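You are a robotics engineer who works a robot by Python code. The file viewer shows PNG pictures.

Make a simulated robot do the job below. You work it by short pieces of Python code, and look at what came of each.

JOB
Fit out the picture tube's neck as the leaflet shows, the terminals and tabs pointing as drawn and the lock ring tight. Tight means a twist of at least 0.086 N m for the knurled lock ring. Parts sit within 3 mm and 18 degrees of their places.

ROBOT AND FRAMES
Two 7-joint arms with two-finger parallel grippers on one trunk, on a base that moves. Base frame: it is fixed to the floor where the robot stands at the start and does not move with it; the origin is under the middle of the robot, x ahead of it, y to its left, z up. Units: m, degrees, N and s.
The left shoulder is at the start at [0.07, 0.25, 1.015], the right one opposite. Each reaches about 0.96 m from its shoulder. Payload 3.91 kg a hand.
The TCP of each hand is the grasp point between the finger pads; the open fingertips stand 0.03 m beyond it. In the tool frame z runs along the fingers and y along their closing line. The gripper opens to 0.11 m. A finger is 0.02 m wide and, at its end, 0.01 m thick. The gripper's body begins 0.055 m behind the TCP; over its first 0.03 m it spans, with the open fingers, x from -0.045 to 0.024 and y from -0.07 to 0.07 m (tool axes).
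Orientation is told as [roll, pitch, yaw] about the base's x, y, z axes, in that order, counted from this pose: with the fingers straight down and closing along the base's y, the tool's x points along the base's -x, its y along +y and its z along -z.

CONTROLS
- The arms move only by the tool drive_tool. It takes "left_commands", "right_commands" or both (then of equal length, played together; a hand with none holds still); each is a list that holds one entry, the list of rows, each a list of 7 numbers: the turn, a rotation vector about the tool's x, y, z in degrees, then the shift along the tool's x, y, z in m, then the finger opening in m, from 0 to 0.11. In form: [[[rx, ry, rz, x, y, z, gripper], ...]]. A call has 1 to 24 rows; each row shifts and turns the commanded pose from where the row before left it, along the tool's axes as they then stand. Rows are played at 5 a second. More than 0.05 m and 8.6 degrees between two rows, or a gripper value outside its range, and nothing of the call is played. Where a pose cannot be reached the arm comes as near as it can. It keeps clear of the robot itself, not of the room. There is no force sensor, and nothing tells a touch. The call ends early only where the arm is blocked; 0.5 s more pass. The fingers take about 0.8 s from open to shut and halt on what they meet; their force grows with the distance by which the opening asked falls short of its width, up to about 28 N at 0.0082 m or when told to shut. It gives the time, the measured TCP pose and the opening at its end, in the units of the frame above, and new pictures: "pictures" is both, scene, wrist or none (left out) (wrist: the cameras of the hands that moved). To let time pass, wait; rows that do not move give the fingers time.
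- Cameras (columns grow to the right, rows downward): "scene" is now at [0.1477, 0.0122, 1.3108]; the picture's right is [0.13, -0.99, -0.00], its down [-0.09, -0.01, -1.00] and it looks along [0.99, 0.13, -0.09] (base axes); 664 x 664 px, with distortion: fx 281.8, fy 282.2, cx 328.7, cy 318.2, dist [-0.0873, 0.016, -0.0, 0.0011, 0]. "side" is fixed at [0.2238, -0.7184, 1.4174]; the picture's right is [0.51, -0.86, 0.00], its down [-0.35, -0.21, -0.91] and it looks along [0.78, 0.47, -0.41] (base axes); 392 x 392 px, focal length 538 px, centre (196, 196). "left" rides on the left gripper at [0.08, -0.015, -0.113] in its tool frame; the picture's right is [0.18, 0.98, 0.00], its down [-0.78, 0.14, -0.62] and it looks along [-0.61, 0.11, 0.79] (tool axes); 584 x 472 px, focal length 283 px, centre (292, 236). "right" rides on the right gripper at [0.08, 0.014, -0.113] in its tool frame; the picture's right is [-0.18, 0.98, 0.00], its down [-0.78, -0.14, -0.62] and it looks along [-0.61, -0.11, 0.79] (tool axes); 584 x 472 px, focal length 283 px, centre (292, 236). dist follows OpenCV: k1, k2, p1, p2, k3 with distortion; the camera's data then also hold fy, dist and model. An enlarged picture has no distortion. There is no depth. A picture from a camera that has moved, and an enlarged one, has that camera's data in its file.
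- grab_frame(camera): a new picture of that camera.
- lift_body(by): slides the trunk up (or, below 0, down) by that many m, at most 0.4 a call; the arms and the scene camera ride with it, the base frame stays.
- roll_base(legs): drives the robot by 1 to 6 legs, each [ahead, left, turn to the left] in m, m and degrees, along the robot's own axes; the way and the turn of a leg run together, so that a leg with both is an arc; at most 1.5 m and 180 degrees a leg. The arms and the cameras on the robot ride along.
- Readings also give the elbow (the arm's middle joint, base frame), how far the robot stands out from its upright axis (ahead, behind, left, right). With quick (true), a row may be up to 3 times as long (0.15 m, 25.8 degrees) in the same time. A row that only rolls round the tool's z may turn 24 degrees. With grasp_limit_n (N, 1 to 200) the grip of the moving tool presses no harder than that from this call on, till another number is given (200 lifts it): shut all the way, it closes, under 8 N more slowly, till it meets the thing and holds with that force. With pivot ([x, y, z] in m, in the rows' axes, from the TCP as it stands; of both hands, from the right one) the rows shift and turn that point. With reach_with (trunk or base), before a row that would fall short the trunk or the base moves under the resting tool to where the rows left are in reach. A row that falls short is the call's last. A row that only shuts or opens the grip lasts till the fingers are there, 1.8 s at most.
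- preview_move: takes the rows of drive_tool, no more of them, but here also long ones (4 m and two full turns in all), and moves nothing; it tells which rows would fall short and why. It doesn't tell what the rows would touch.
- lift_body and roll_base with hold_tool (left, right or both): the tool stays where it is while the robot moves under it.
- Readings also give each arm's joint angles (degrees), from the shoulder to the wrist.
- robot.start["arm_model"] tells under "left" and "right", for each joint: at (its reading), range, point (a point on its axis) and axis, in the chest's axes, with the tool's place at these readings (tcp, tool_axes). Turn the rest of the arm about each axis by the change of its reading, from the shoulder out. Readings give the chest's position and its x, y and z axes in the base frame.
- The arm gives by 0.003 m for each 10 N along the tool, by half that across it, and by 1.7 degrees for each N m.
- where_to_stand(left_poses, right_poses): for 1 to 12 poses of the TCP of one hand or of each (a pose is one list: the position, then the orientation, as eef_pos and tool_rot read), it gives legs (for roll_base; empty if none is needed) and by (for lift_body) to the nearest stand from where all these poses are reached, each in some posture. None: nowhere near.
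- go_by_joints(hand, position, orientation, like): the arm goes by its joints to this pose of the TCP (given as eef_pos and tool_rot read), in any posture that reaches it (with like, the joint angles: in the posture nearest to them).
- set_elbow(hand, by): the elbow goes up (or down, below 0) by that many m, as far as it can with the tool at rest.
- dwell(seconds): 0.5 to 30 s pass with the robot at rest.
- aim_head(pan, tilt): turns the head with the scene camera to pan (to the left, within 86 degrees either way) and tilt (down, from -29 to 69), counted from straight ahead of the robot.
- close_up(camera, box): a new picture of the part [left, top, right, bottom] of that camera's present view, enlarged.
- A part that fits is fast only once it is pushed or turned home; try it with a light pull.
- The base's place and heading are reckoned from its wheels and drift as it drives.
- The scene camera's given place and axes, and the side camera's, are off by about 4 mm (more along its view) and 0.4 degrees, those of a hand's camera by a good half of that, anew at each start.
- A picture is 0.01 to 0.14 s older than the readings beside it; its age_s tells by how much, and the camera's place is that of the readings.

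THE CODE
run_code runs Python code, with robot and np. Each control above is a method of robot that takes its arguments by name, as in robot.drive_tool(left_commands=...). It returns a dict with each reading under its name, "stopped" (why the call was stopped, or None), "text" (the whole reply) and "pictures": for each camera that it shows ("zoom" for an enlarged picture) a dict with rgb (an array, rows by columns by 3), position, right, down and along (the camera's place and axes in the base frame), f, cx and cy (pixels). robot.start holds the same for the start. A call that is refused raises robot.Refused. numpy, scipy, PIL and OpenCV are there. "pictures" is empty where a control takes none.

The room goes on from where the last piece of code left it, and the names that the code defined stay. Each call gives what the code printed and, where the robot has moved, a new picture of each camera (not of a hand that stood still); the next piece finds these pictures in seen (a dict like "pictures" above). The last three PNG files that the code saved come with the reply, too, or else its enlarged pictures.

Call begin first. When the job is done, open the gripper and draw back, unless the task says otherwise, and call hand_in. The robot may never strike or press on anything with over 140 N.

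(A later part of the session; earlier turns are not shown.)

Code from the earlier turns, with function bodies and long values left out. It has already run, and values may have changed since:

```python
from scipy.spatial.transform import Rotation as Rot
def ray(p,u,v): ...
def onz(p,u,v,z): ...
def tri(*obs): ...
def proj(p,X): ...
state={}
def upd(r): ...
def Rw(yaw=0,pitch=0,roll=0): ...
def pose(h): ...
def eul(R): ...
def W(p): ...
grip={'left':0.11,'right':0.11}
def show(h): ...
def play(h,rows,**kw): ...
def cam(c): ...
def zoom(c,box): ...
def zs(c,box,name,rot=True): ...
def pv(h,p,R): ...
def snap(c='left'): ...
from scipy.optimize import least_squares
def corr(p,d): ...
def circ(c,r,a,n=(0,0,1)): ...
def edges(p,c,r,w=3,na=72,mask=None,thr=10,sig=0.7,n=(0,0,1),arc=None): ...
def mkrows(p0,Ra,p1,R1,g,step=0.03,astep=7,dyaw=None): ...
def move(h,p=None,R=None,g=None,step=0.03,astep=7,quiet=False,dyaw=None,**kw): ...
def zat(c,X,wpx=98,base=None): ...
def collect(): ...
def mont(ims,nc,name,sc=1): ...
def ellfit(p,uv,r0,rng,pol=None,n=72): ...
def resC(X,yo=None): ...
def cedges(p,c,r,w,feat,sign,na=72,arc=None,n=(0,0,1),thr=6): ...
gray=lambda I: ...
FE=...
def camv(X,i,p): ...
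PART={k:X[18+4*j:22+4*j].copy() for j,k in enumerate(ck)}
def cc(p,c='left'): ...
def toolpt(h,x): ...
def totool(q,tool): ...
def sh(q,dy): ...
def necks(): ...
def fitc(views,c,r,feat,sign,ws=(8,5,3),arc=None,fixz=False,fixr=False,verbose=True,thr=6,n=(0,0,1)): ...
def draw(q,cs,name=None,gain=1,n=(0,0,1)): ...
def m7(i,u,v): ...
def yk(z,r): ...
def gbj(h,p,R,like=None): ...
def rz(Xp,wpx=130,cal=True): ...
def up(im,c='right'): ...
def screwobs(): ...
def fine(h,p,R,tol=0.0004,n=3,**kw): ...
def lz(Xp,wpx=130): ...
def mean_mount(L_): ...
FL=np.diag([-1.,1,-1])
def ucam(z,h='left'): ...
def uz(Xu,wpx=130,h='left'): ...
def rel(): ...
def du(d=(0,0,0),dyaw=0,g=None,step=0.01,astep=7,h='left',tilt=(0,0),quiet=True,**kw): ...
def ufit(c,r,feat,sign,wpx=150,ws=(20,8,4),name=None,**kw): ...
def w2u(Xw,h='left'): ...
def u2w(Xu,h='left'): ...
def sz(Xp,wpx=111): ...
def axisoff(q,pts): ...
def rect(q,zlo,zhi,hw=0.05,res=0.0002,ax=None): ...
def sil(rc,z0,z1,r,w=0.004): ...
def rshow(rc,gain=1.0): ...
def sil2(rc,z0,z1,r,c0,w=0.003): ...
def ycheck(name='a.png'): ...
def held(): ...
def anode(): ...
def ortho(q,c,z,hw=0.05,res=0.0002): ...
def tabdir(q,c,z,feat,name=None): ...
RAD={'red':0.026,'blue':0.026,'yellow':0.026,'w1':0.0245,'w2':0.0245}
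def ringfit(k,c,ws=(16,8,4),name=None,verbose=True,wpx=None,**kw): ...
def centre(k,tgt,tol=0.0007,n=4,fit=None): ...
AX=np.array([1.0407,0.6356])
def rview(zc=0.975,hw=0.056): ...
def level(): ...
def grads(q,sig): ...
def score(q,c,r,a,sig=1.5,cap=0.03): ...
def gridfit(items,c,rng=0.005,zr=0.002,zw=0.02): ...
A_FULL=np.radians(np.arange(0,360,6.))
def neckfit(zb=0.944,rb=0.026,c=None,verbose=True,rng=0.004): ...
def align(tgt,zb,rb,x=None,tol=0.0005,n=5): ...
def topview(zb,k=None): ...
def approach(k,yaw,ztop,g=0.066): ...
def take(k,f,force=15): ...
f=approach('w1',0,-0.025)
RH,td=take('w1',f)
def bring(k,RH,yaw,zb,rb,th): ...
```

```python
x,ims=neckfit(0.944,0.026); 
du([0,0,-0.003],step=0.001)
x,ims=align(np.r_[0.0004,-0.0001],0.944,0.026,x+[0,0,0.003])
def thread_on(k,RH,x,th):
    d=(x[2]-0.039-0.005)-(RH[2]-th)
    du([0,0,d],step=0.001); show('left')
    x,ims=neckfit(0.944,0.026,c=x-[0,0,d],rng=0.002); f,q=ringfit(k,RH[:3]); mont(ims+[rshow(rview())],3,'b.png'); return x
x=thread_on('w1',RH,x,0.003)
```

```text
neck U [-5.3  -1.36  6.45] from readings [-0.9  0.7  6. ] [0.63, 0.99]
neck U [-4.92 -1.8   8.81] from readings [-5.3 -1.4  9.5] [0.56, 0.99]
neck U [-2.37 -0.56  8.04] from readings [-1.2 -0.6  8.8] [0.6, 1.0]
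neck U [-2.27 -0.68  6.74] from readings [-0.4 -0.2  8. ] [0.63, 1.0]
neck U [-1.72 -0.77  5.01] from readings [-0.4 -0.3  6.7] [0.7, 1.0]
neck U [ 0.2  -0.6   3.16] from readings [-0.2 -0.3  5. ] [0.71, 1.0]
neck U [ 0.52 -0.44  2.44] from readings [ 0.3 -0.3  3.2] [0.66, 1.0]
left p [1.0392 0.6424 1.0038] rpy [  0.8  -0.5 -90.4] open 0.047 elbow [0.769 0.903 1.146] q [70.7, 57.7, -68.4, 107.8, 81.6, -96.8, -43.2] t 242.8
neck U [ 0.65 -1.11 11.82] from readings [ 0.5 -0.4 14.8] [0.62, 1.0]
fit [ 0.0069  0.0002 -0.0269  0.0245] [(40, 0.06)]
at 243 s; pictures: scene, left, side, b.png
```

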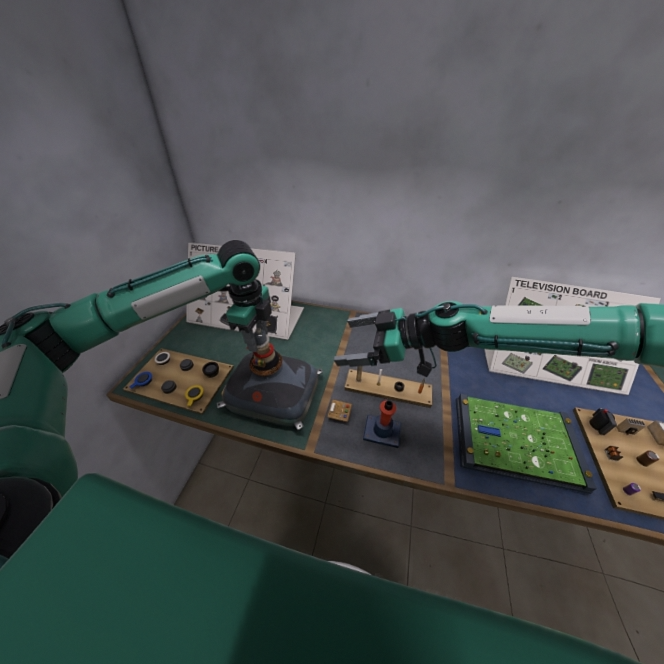

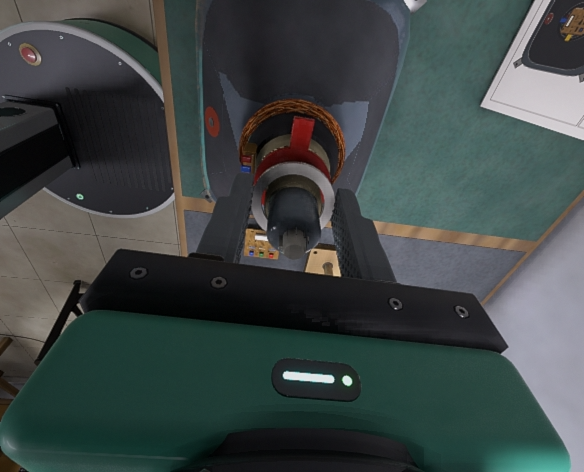

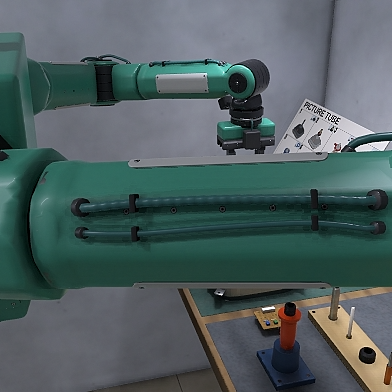

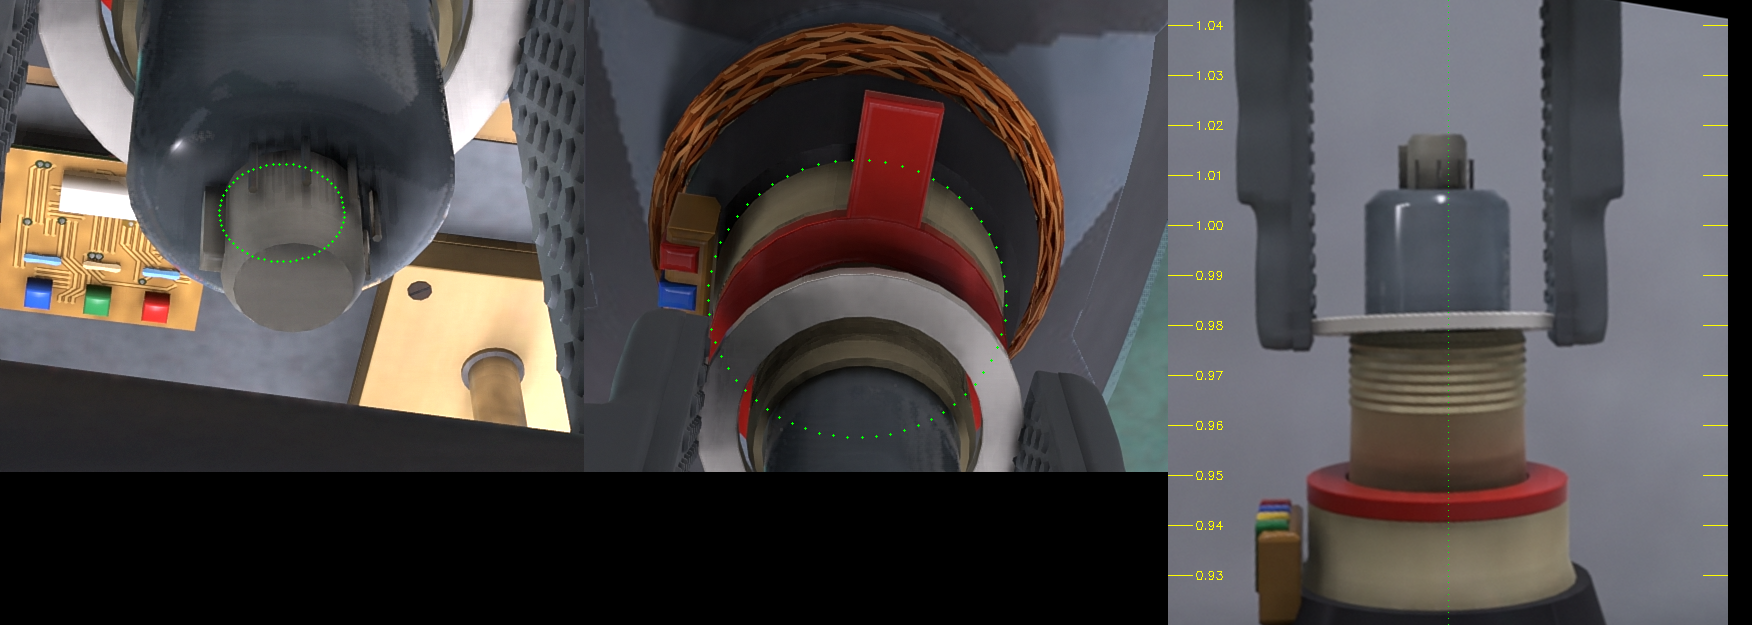

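```python
du([0.004,0.0025,0.009],step=0.002); show('left')
q=uz([0.003,0,-0.02],200)
a=rz([*AX,0.975],150); b=sz([*AX,0.98])
mont([q['rgb'],rshow(rect(a,0.92,1.045,0.056)),b['rgb']],3,'a.png')
```

```text
left p [1.0401 0.6414 1.0056] rpy [ -0.   -0.2 -90.5] open 0.0467 elbow [0.771 0.901 1.148] q [71.2, 56.9, -68.5, 107.5, 81.8, -98.1, -42.7] t 244.9
at 245 s; pictures: scene, side, a.png
```

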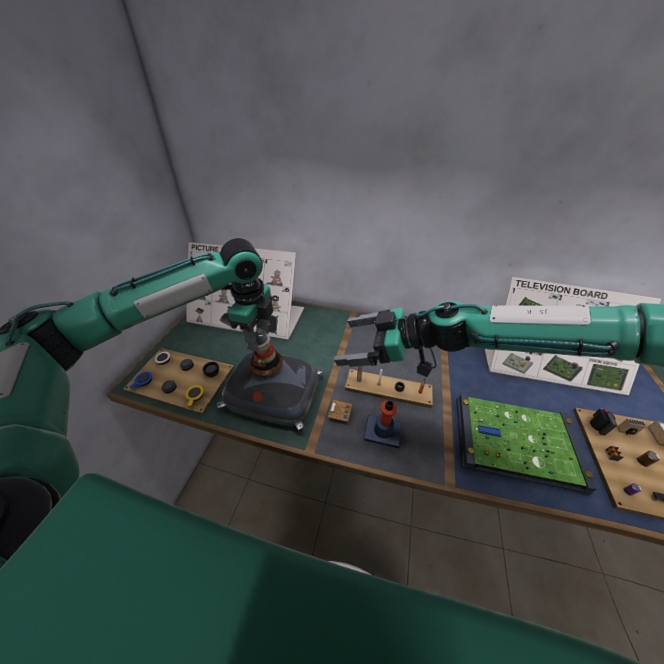

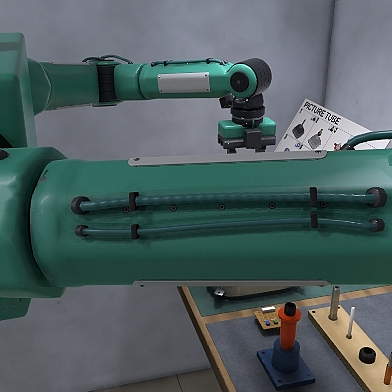

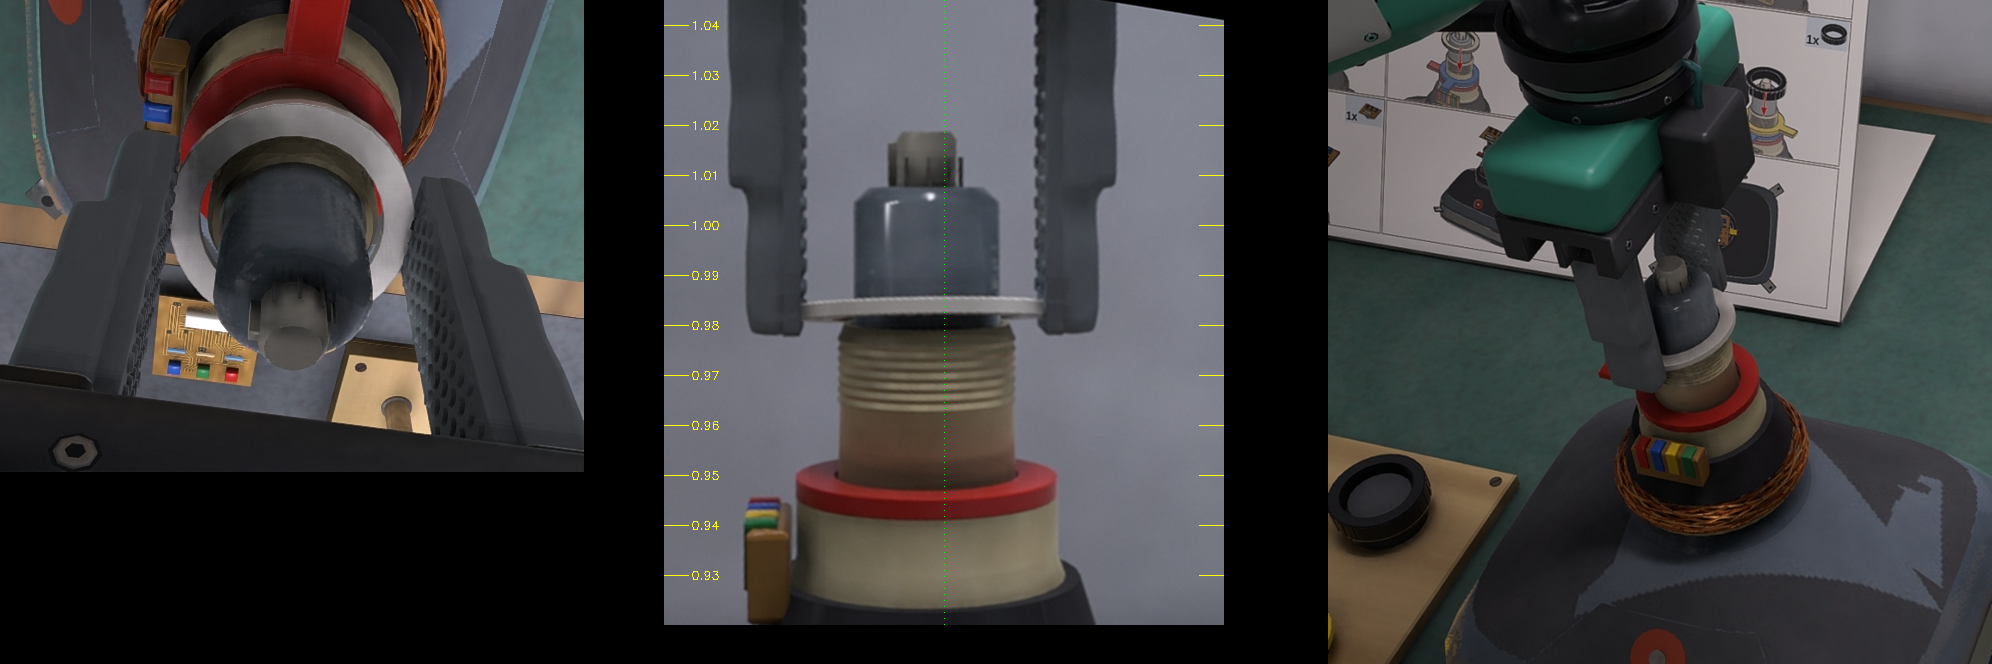

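```python
def tiltfit(k,c,th,n0=(0,0),name=None):
    q=uz(c,200); y=np.r_[c,n0]; R_=RAD[k]
    spec=[(R_,-th,-1,(115,245)),(0.018,0,1,(105,255)),(R_,0,-1,(45,80)),(R_,0,-1,(280,315))]
    for w in(14,8,4,3):
        n=np.array([y[3],y[4],1.]); E=[cedges(q,y[:3]+dz*n,r,w,FE[k],sg,arc=ar,na=30,n=n,thr=10) for r,dz,sg,ar in spec]
        def rs(y,per=False):
            n=np.array([y[3],y[4],1.])
            o=[((proj(q,circ(y[:3]+dz*n,r,e[:,0],n))-e[:,1:3])*e[:,3:5]).sum(1)*0.2 for (r,dz,sg,ar),e in zip(spec,E) if len(e)]
            return o if per else np.concatenate(o)
        y=least_squares(rs,y,loss='cauchy',f_scale=0.15,x_scale=[.001,.001,.001,.03,.03]).x
    n=np.array([y[3],y[4],1.]); print('ring',(y[:3]*1000).round(2),'normal deg',np.degrees(y[3:]).round(1),[(len(a),round(float(np.median(abs(a))),2)) for a in rs(y,True)])
    return y,draw(q,[np.r_[y[:3],R_],np.r_[y[:3],0.018]],n=n)
y,im=tiltfit('w1',np.array([0.005,0,-0.0255]),0.003,(-0.1,0))
A_SIDE=np.radians(np.r_[np.arange(110,160,2.),np.arange(202,250,2.)])
def neckfit(c=None,verbose=True,rng=0.004,zw=0.03):
    """spigot flat top first (must score well), then refine with the collar's lower edge"""
    c0=w2u([*AX,1.0171]); c=c0 if c is None else np.array(c,float)
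    p,R=pose('left'); upv=FL@R.T@np.array([0,0,1.])
    q1=uz(c,98); x,sc=gridfit([(q1,[0,0,0],0.005,A_FULL)],np.r_[c[:2],c0[2]],rng,zr=0.0005)
    q2=uz(x+[-0.015,0,-0.08],150)
    items=[(q1,[0,0,0],0.005,A_FULL),(q2,upv*DZC,RC,A_SIDE)]
    x2,sc2=gridfit(items,x,0.0,zr=0.0015,zw=zw)
    if verbose: print('spigot',(x*1000).round(2),sc,'joint',(x2*1000).round(2),sc2,'readings',(c0*1000).round(1))
    assert sc2[0]>0.72, 'bad spigot fit'
    return x2,[draw(q1,[np.r_[x2,0.005]],gain=1.3),draw(q2,[np.r_[x2+upv*DZC,RC]])]
DZC=-0.0731-0.0180; RC=0.0275
x,ims=neckfit(rng=0.005)
mont([im]+ims,3,'a.png')
```

```text
ring [  3.67  -0.09 -25.17] normal deg [-10.4   0.1] [(30, 0.1), (29, 0.14), (20, 0.05), (30, 0.05)]
spigot [ 5.73  0.37 10.97] [0.84] joint [7.57 0.68 8.8 ] [0.91, 0.99] readings [ 5.9  0.7 11.5]
at 245 s; pictures: a.png
```

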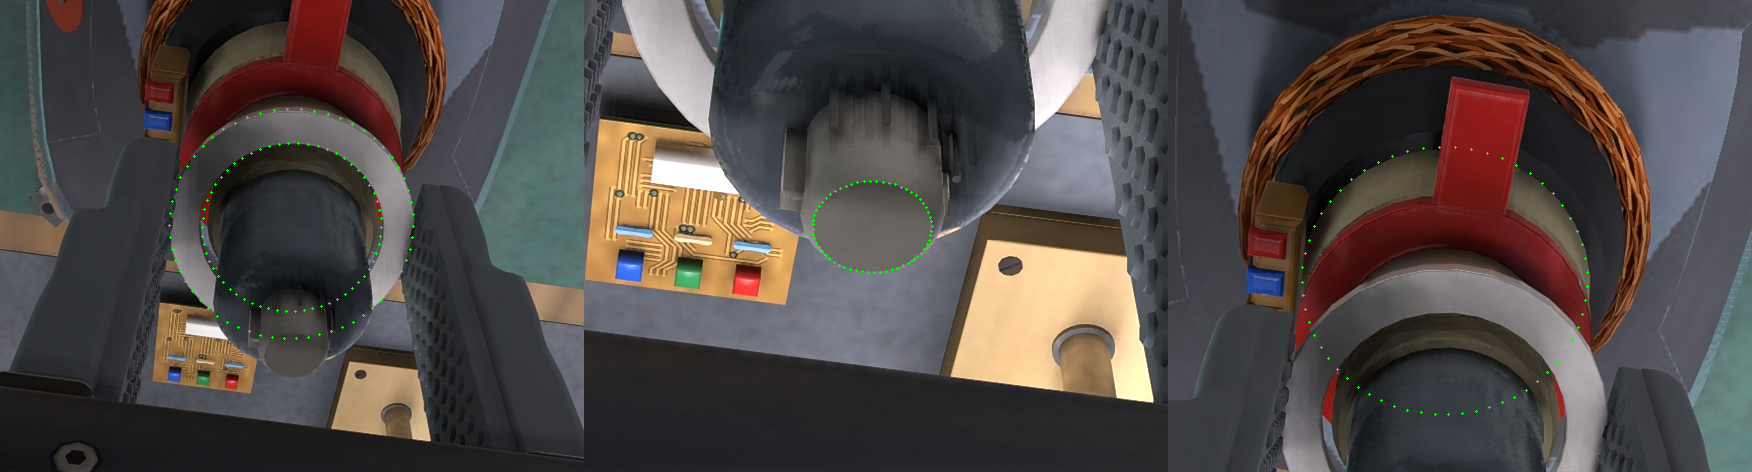

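```python
q2=uz(x+[-0.015,0,-0.08],150); xs_=np.array([0.0079,0.0007,0.0084])
best=max(((score(q2,xs_+[0,0,dz],r,A_SIDE,1.0,0.1),dz,r) for dz in np.arange(-0.096,-0.086,0.0005) for r in np.arange(0.026,0.0282,0.0001))); print(best)
DZC,RC=best[1],best[2]
du([xs_[0]-y[0],xs_[1]-y[1],0.004],step=0.002)
ang=10.0
rows=[[*map(float,FL@np.array([0,ang/5,0])),0,0,0,0.0]]*5
r=play('left',rows,pivot=[float(a) for a in FL@y[:3]]); show('left')
TILT=Rot.from_rotvec([0,np.radians(ang),0]).as_matrix()
FL0=np.diag([-1.,1,-1]); FL=TILT@FL0     # tool -> levelled frame
def du(d=(0,0,0),dyaw=0,g=None,step=0.01,astep=7,h='left',tilt=(0,0),quiet=True,**kw):
    if g is not None: grip[h]=g
    d=np.array(d,float); rv=np.array([tilt[0],tilt[1],dyaw],float)
    n=int(max(1,np.ceil(np.linalg.norm(d)/step-1e-9),np.ceil(np.linalg.norm(rv)/astep-1e-9)))
    rows=[];Rk=np.eye(3); dR=Rot.from_rotvec(np.radians(FL.T@rv/n)).as_matrix()
    for i in range(n):
        rows.append([*map(float,FL.T@rv/n),*map(float,Rk.T@FL.T@d/n),float(grip[h])]); Rk=Rk@dR
    r=play(h,rows,**kw)
    if not quiet: show(h)
    return r
def u2w(Xu,h='left'): p,R=pose(h); return p+R@FL.T@np.array(Xu)
print('level',level())
y2,im=tiltfit('w1',TILT@y[:3],0.003)
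x,ims=neckfit(); mont([im]+ims+[rshow(rview())],2,'a.png')
```

```text
(np.float64(0.9544711628360573), np.float64(-0.0895), np.float64(0.028099999999999986))
left p [1.0415 0.6322 1.0113] rpy [ -0.3   9.7 -90.4] open 0.0467 elbow [0.797 0.882 1.155] q [74.7, 52.7, -72.8, 107.9, 76.6, -105.1, -38.6] t 247.2
level [0.2957 0.2999]
ring [ -0.85  -0.21 -25.17] normal deg [ 0.3 -0.4] [(25, 0.14), (30, 0.18), (30, 0.05), (28, 0.05)]
spigot [-2.94 -1.31  5.77] [0.87] joint [-2.04 -1.14  3.59] [0.89, 0.97] readings [-3.3 -0.9  5.8]
at 247 s; pictures: scene, left, side, a.png
```

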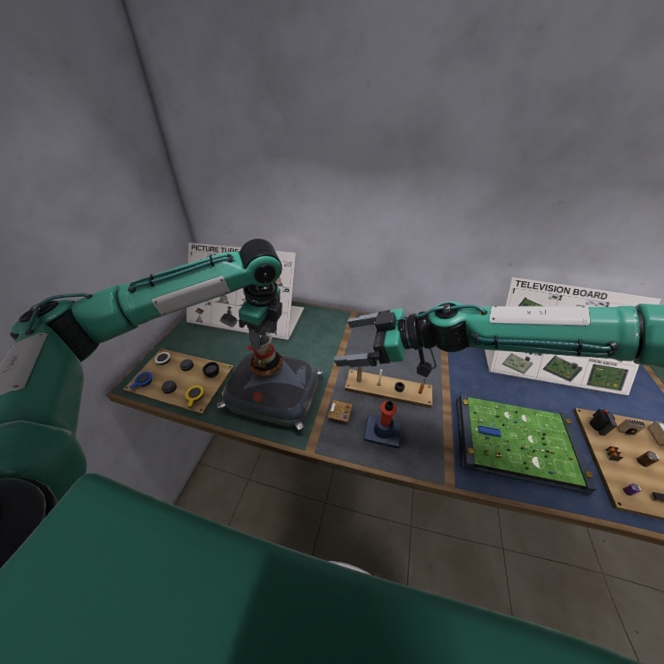

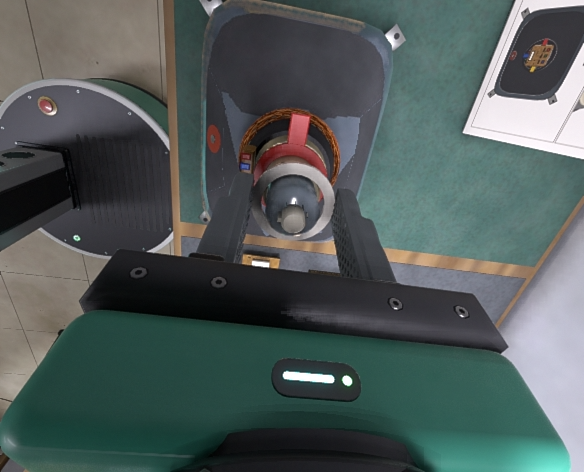

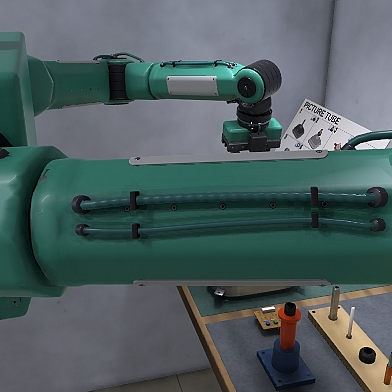

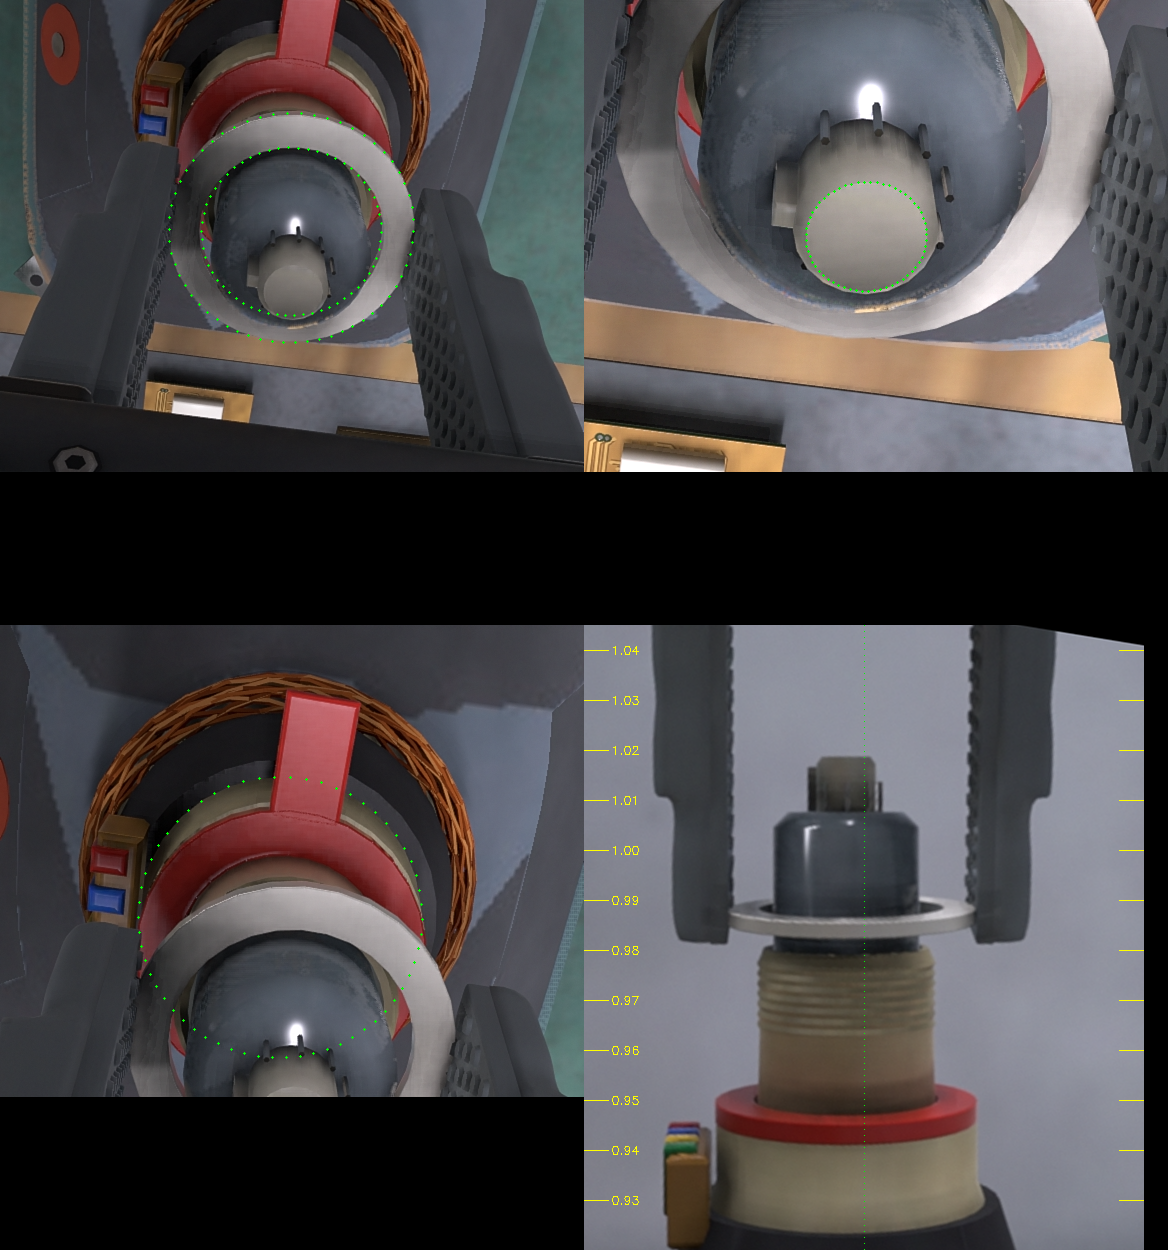

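```python
def pitch_about(Xu,ang):
    global FL,TILT
    n=int(np.ceil(abs(ang)/2)); rows=[[*map(float,FL.T@np.array([0,ang/n,0])),0,0,0,float(grip['left'])]]*n
    play('left',rows,pivot=[float(a) for a in FL.T@np.array(Xu)]); Rr=Rot.from_rotvec([0,np.radians(ang),0]).as_matrix(); TILT=Rr@TILT; FL=TILT@FL0; return Rr@np.array(Xu)
c=pitch_about(y2[:3],-3.0); du([-0.001,-0.0008,0]); show('left'); print(level())
RH,q=ringfit('w1',c); 
x,ims=neckfit()
def rview2(z0=0.965,z1=1.025,hw=0.04):
    a=rz([*AX,(z0+z1)/2],98); return rect(a,z0,z1,hw,res=0.0001)
mont([draw(q,[RH]),ims[0],rshow(rview2())],3,'a.png')
```

```text
left p [1.0386 0.6338 1.0107] rpy [ -0.2   7.1 -90.3] open 0.0467 elbow [0.791 0.886 1.154] q [74.0, 53.9, -71.7, 108.0, 78.0, -103.4, -39.5] t 248.7
[ 0.1985 -0.1   ]
fit [ 0.0008 -0.0001 -0.0251  0.0245] [(70, 0.05)]
spigot [-4.96 -1.14  6.36] [0.65] joint [-3.38 -0.32  4.39] [0.56, 0.74] readings [-1.8  2.1  6.4]
Traceback (most recent call last):
  File "code64", line 8, in <module>
    x,ims=neckfit()
          ~~~~~~~^^
  File "code62", line 25, in neckfit
    assert sc2[0]>0.72, 'bad spigot fit'
           ^^^^^^^^^^^
AssertionError: bad spigot fit
at 249 s; pictures: scene, side, 561_zoom.png, 562_zoom.png, 563_zoom.png
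```

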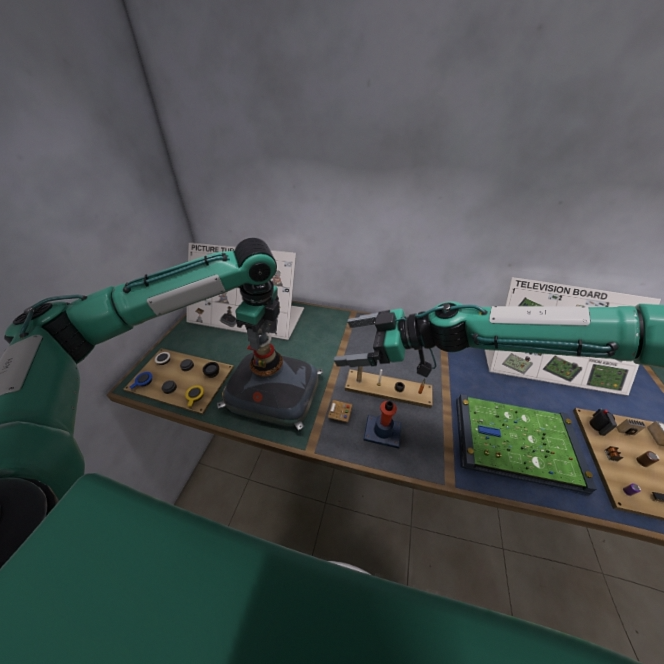

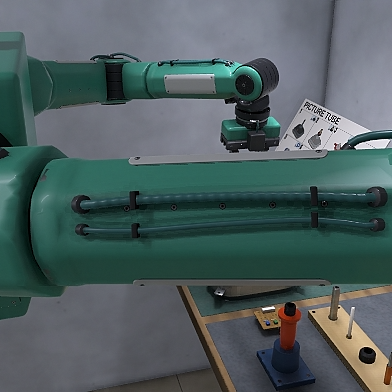

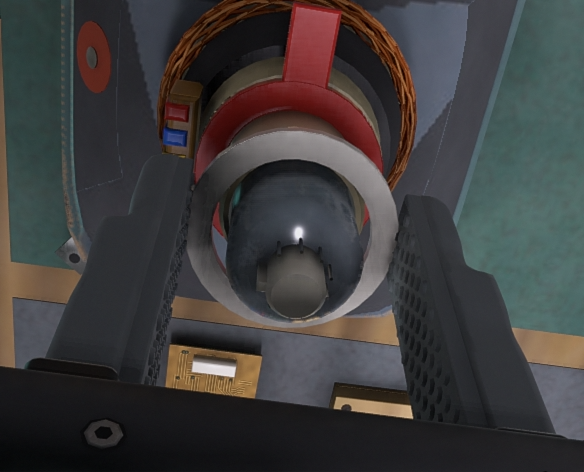

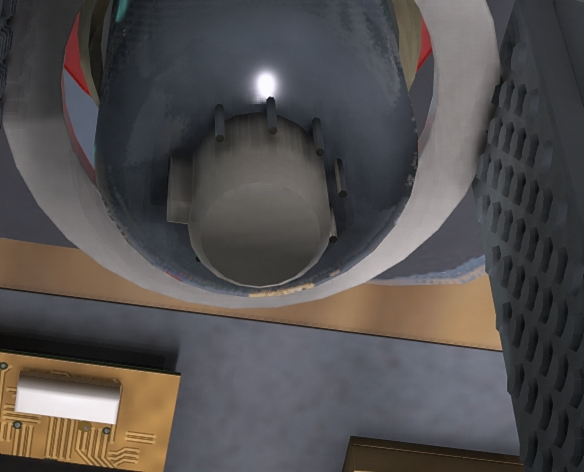

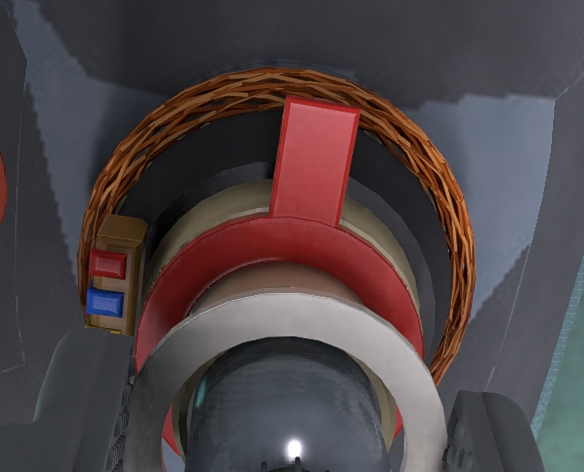

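```python
GB=lambda I:(I[...,1]-I[...,2])
def collarfit(q,c,r,fixr=True):
    x=np.r_[c,r]
    for w in(22,10,4):
        e=np.vstack([cedges(q,x[:3],x[3],w,GB,-1,arc=a,na=30,thr=4) for a in((112,162),(198,250))])
        def rs(y):
            return np.r_[((proj(q,circ([y[0],y[1],c[2]],y[2],e[:,0]))-e[:,1:3])*e[:,3:5]).sum(1)*0.17,(y[2]-r)*(1e6 if fixr else 1)]
        s=least_squares(rs,x[[0,1,3]],loss='cauchy',f_scale=0.15,x_scale=0.001); x[[0,1,3]]=s.x
    return x,int((abs(s.fun)<0.25).sum())
c0=w2u([*AX,1.016]); q2=uz(c0+[-0.015,0,-0.08],150)
xc,n=collarfit(q2,c0+[0,0,-0.0895],0.0275,False); print(xc*1000,n)
q1=uz(c0,98)
def spig(q1,c,rng=0.0012):
    g=np.arange(-rng,rng+1e-9,0.0001); b=max((score(q1,c+[dx,dy,0],0.005,A_FULL,1.2,0.012),dx,dy) for dx in g for dy in g); return c+[b[1],b[2],0],b[0]
xs_,s_=spig(q1,np.r_[xc[:2],c0[2]],0.002); print(xs_*1000,s_)
def rview2(z0=0.965,z1=1.025,hw=0.04):
    a=rz([*AX,(z0+z1)/2],98); return rect(a,z0,z1,hw,res=0.0001)
mont([draw(q2,[xc]),draw(q1,[np.r_[xs_,0.005]],gain=1.4),rshow(rview2())],3,'a.png')
```

```text
[ -0.0583   0.1093 -84.1958  27.592 ] 53
[-0.6583 -0.2907  5.3042] 0.8629664044160587
at 249 s; pictures: none, as the robot has not moved
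```

View /workdir/runs/start0/a.png

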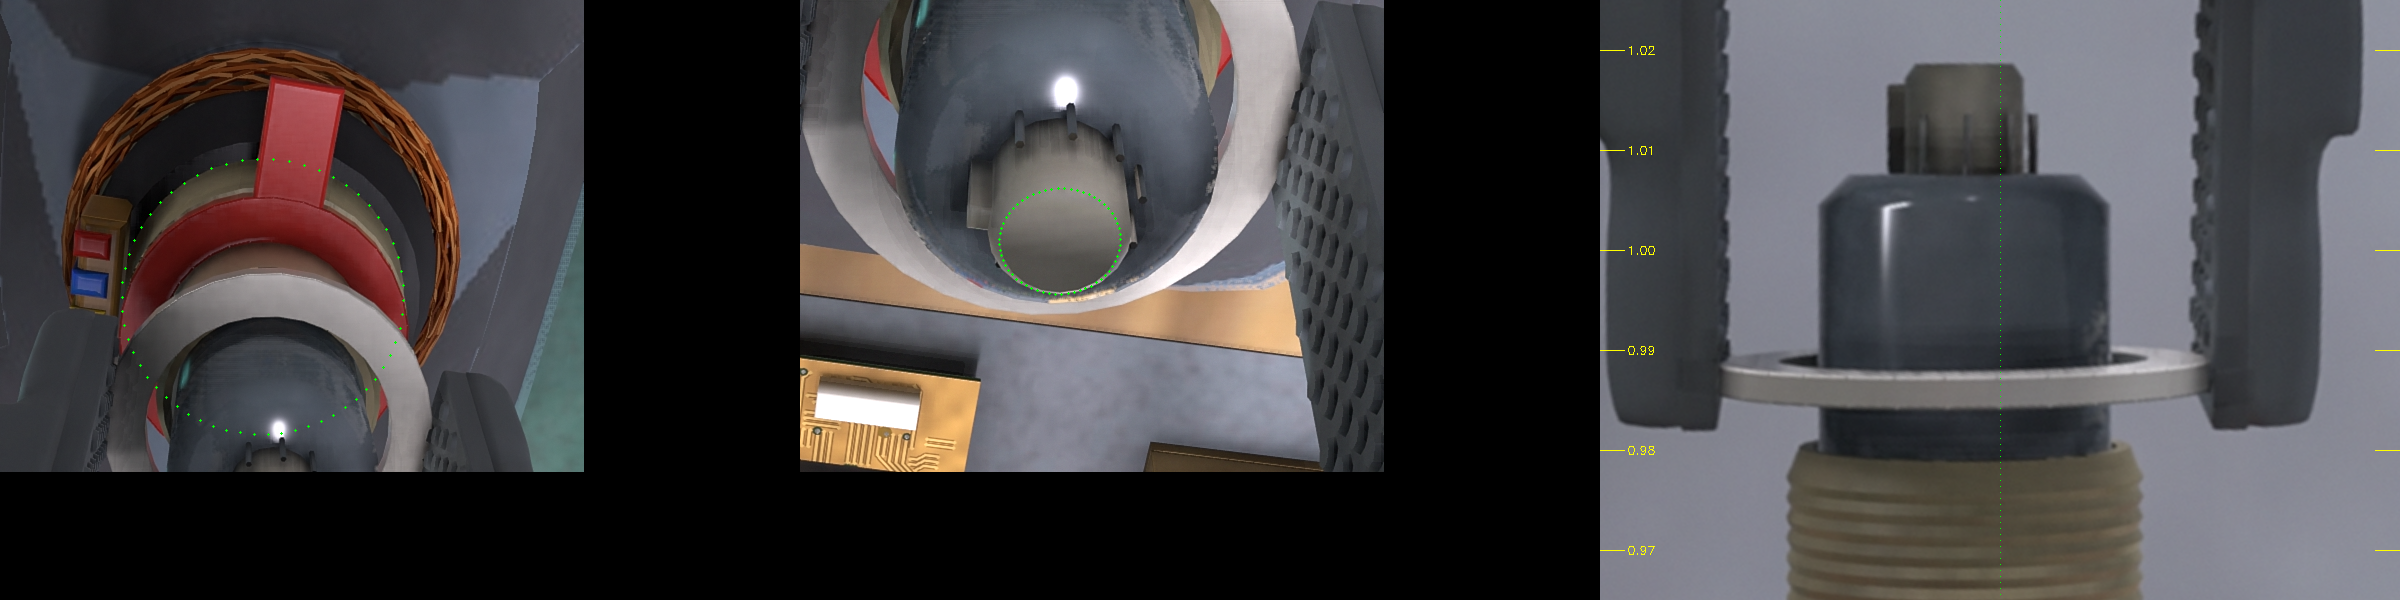

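```python
def neckfit(c=None,verbose=True,usesp=True):
    c0=w2u([*AX,1.016]); c=c0 if c is None else np.r_[c[:2],c0[2]]
    p,R=pose('left'); upv=FL@R.T@np.array([0,0,1.])
    q2=uz(c+[-0.015,0,-0.08],150); xc,n=collarfit(q2,c+upv*-0.0895,0.0276); x=xc[:3]+upv*0.0895
    ims=[draw(q2,[xc])]; xs_,s_=x,1
    if usesp:
        q1=uz(x,98); xs_,s_=spig(q1,x,0.0018); ims.append(draw(q1,[np.r_[xs_,0.005]],gain=1.4))
    if verbose: print('collar',(x*1000).round(2),n,'spigot',(xs_*1000).round(2),round(s_,2),'readings',(c0*1000).round(1))
    assert n>25 and np.linalg.norm(x[:2]-c0[:2])<0.004,'bad collar fit'
    if s_>0.75:
        d=xs_-x; x=x+np.array([d[0]*-0.2,d[1]*0.5,0])   # x: extrapolate the depth error a little
    return x,ims
def align(tgt,x=None,tol=0.0005,n=4):
    for i in range(n+1):
        x,ims=neckfit(x); e=x[:2]-tgt[:2]
        assert np.linalg.norm(e)<0.003
        if np.linalg.norm(e)<tol or i==n: break
        du([*(e*0.7),0]); x=x-np.r_[e*0.7,0]
    return x,ims
du([-0.0007,0,-0.003],step=0.001)
x,ims=align(RH[:2])
def thread_on(k,RH,x,th):
    assert np.linalg.norm(x[:2]-RH[:2])<0.0009
    d=(x[2]-0.039-0.005)-(RH[2]-th)
    du([0,0,d],step=0.001); show('left')
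    x,ims=neckfit(x); f,q=ringfit(k,RH[:3]); mont([draw(q,[f]),ims[0],rshow(rview())],3,'b.png'); return x
x=thread_on('w1',RH,x,0.003)
```

```text
collar [0.7  0.53 9.4 ] 50 spigot [0.1  0.43 9.4 ] 0.97 readings [0.  1.1 9.4]
collar [0.64 0.46 9.4 ] 52 spigot [0.14 0.36 9.4 ] 0.95 readings [-0.2  0.9  9.4]
collar [ 1.17 -0.93  8.9 ] 54 spigot [ 0.97 -0.83  8.9 ] 0.99 readings [-0.6  0.2  8.9]
collar [ 0.69 -0.38  8.3 ] 54 spigot [ 0.89 -0.38  8.3 ] 0.98 readings [-0.5  0.4  8.3]
left p [1.0411 0.6335 1.0015] rpy [ -0.2   7.1 -90.4] open 0.0467 elbow [0.793 0.886 1.152] q [73.1, 53.9, -72.0, 107.8, 77.2, -102.5, -39.7] t 253.0
collar [ 0.17 -0.88 14.49] 53 spigot [-0.13 -0.98 14.49] 1.0 readings [-2.1 -0.5 14.5]
fit [ 0.0009 -0.0001 -0.0251  0.0245] [(41, 0.07)]
at 253 s; pictures: scene, left, side, b.png
```

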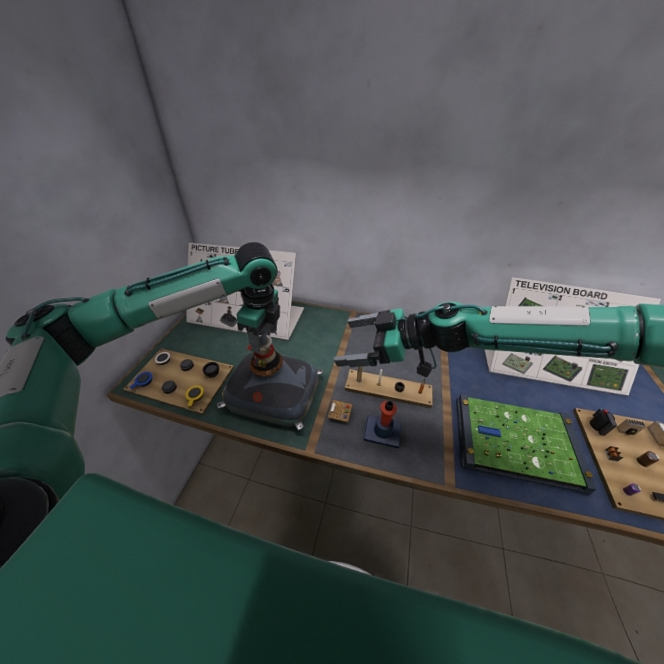

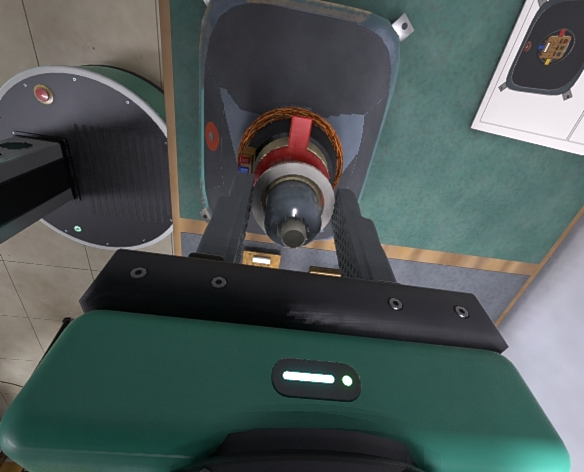

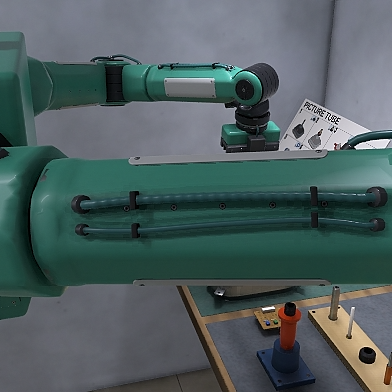

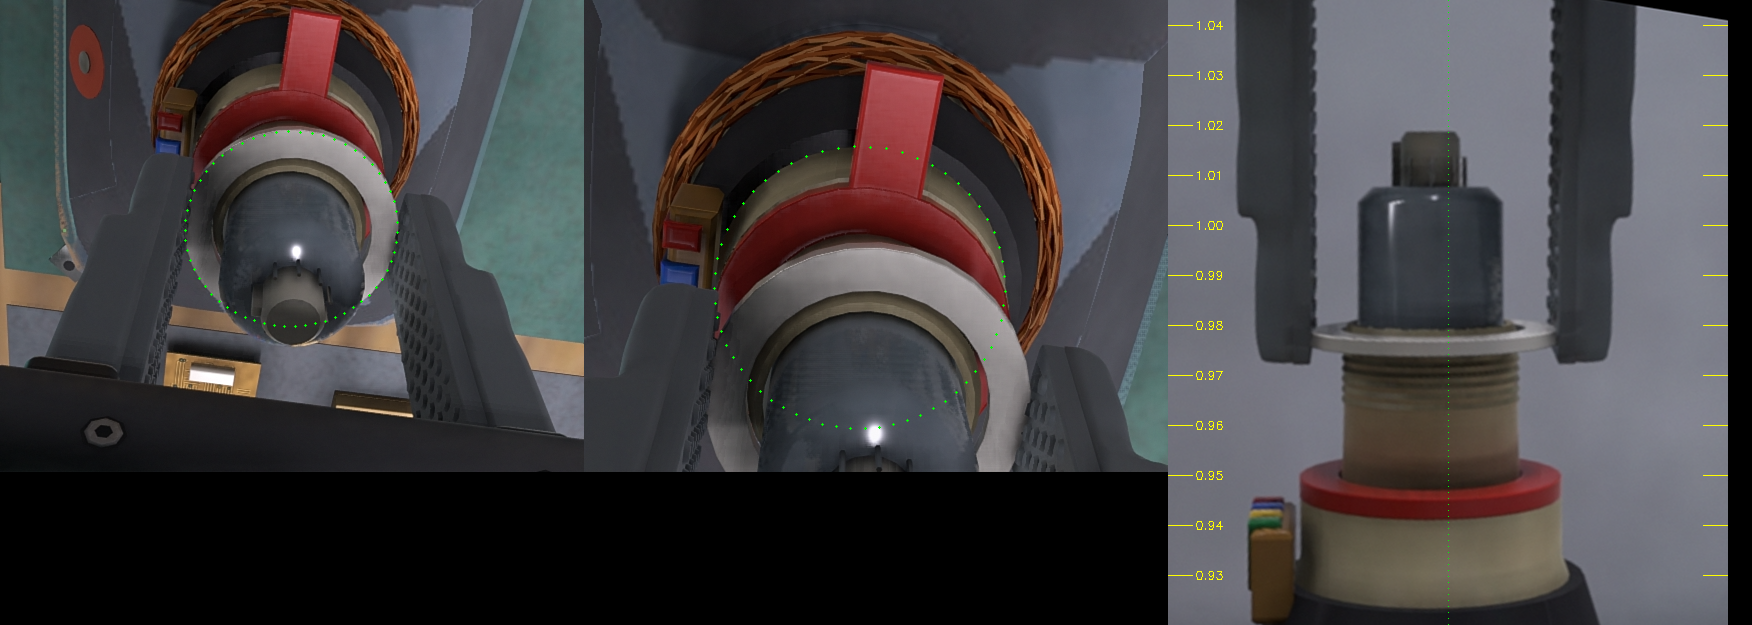

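```python
du([-0.0004,-0.0005,-0.011],step=0.0015); f,q=ringfit('w1',RH[:3]); x,ims=neckfit(usesp=False)
du([0,0,-0.0112],step=0.0015); f,q=ringfit('w1',RH[:3]); show('left')
mont([draw(q,[f]),rshow(rview2(0.93,0.99))],2,'a.png')
```

```text
fit [-0.0002 -0.0008 -0.0227  0.0245] [(33, 0.14)]
collar [ 1.18  0.61 27.1 ] 54 spigot [ 1.18  0.61 27.1 ] 1 readings [ 0.2  0.6 27.1]
fit [ 0.0013  0.0004 -0.0271  0.0245] [(26, 0.14)]
left p [1.0402 0.6343 0.9784] rpy [  0.    7.1 -90.2] open 0.0467 elbow [0.791 0.886 1.14 ] q [71.0, 54.0, -72.8, 107.9, 75.2, -100.3, -39.5] t 256.9
at 257 s; pictures: scene, left, side, a.png
```

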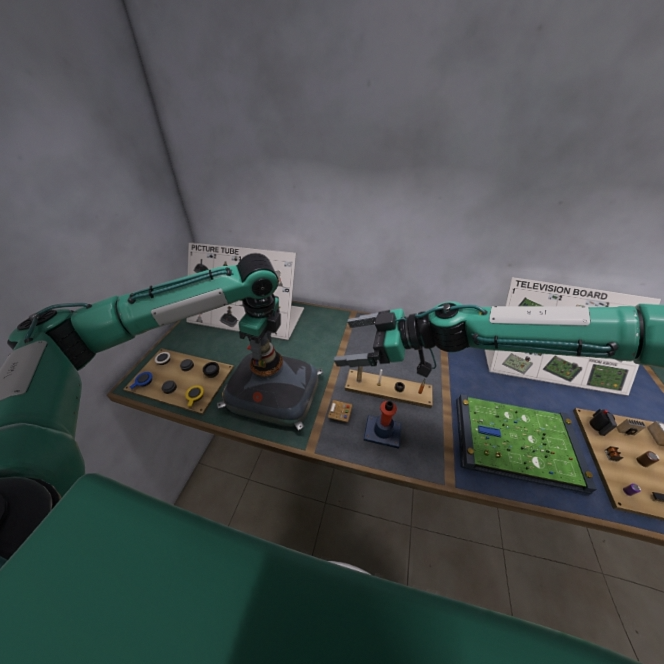

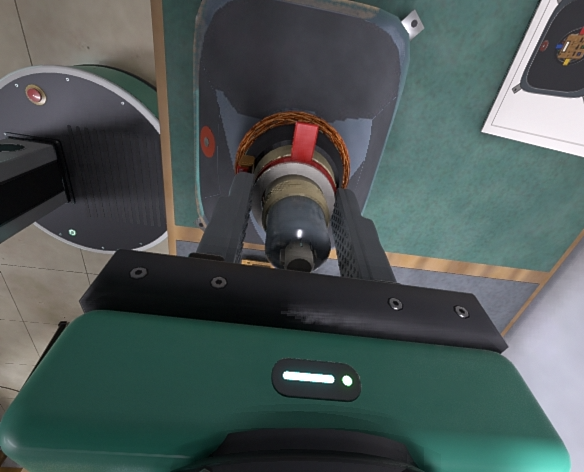

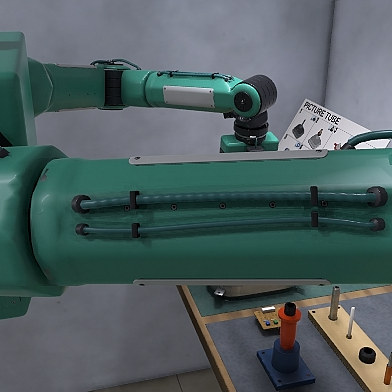

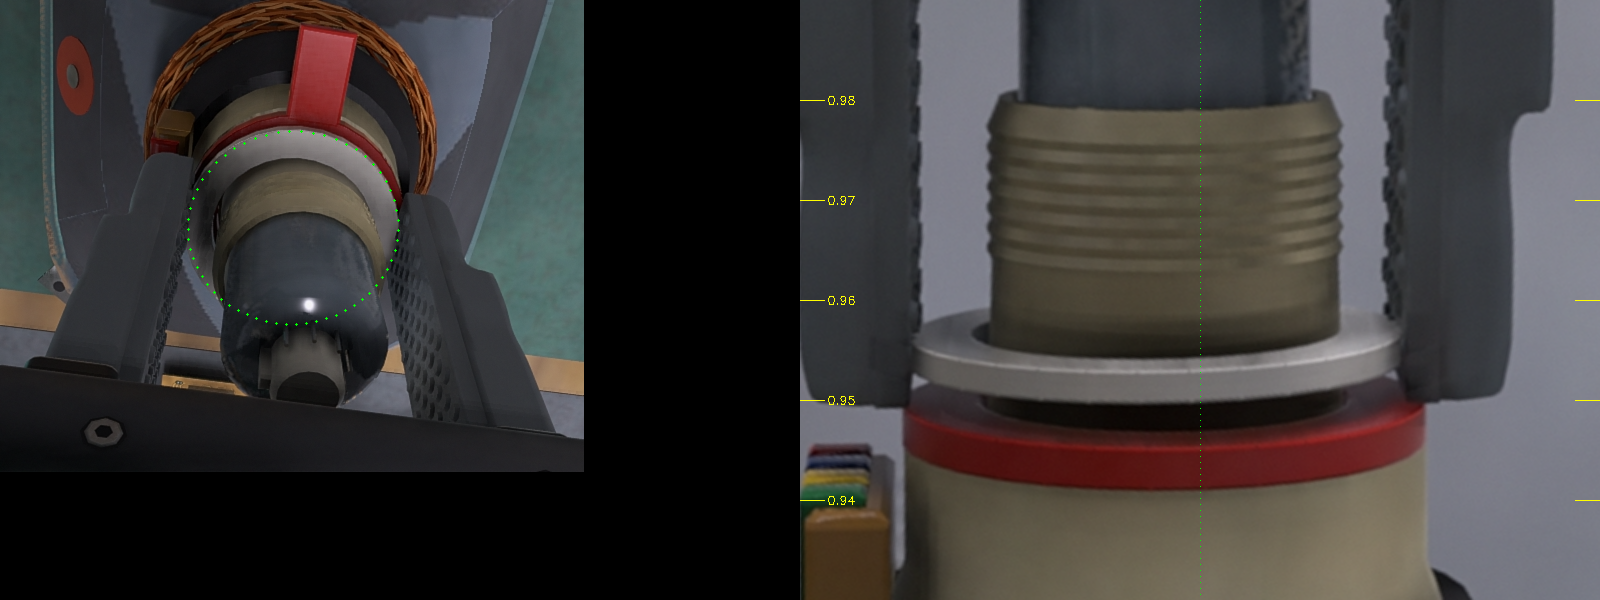

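```python
du(g=0.053); du(g=0.066); du([0,0,0.10],step=0.015)
TILT=np.eye(3); FL=FL0.copy()
move('left',[*AX,1.078],Rw(-45))
def topview(zb,k=None):
    c=w2u([*AX,zb]); q=uz(c,170)
    try: x,ims=neckfit(); print('axis',u2w(x))
    except AssertionError as e: print(e); x=w2u([*AX,1.016])
    for k_,z_ in (k or {}).items(): print(k_,'tab world',round((tabdir(q,x[:2],x[2]+z_-1.0171,FE[k_])+eul(pose('left')[1])[2]+180)%360-180,1))
    return q['rgb']
mont([topview(0.95,{'red':0.948}),rshow(rview2(0.93,0.99))],2,'a.png')
```

```text
left p [1.0389 0.6346 1.08  ] rpy [ -0.1  -0.1 -44.9] open 0.0658 elbow [0.785 0.898 1.199] q [80.4, 56.5, -71.3, 107.5, 87.9, -101.4, 4.5] t 262.5
collar [  0.41   0.97 -64.  ] 26 spigot [  0.01   0.87 -64.  ] 1.0 readings [  0.4   2.1 -64. ]
axis [1.0399 0.6348 1.016 ]
red tab world 142.6
at 262 s; pictures: scene, left, side, a.png
```

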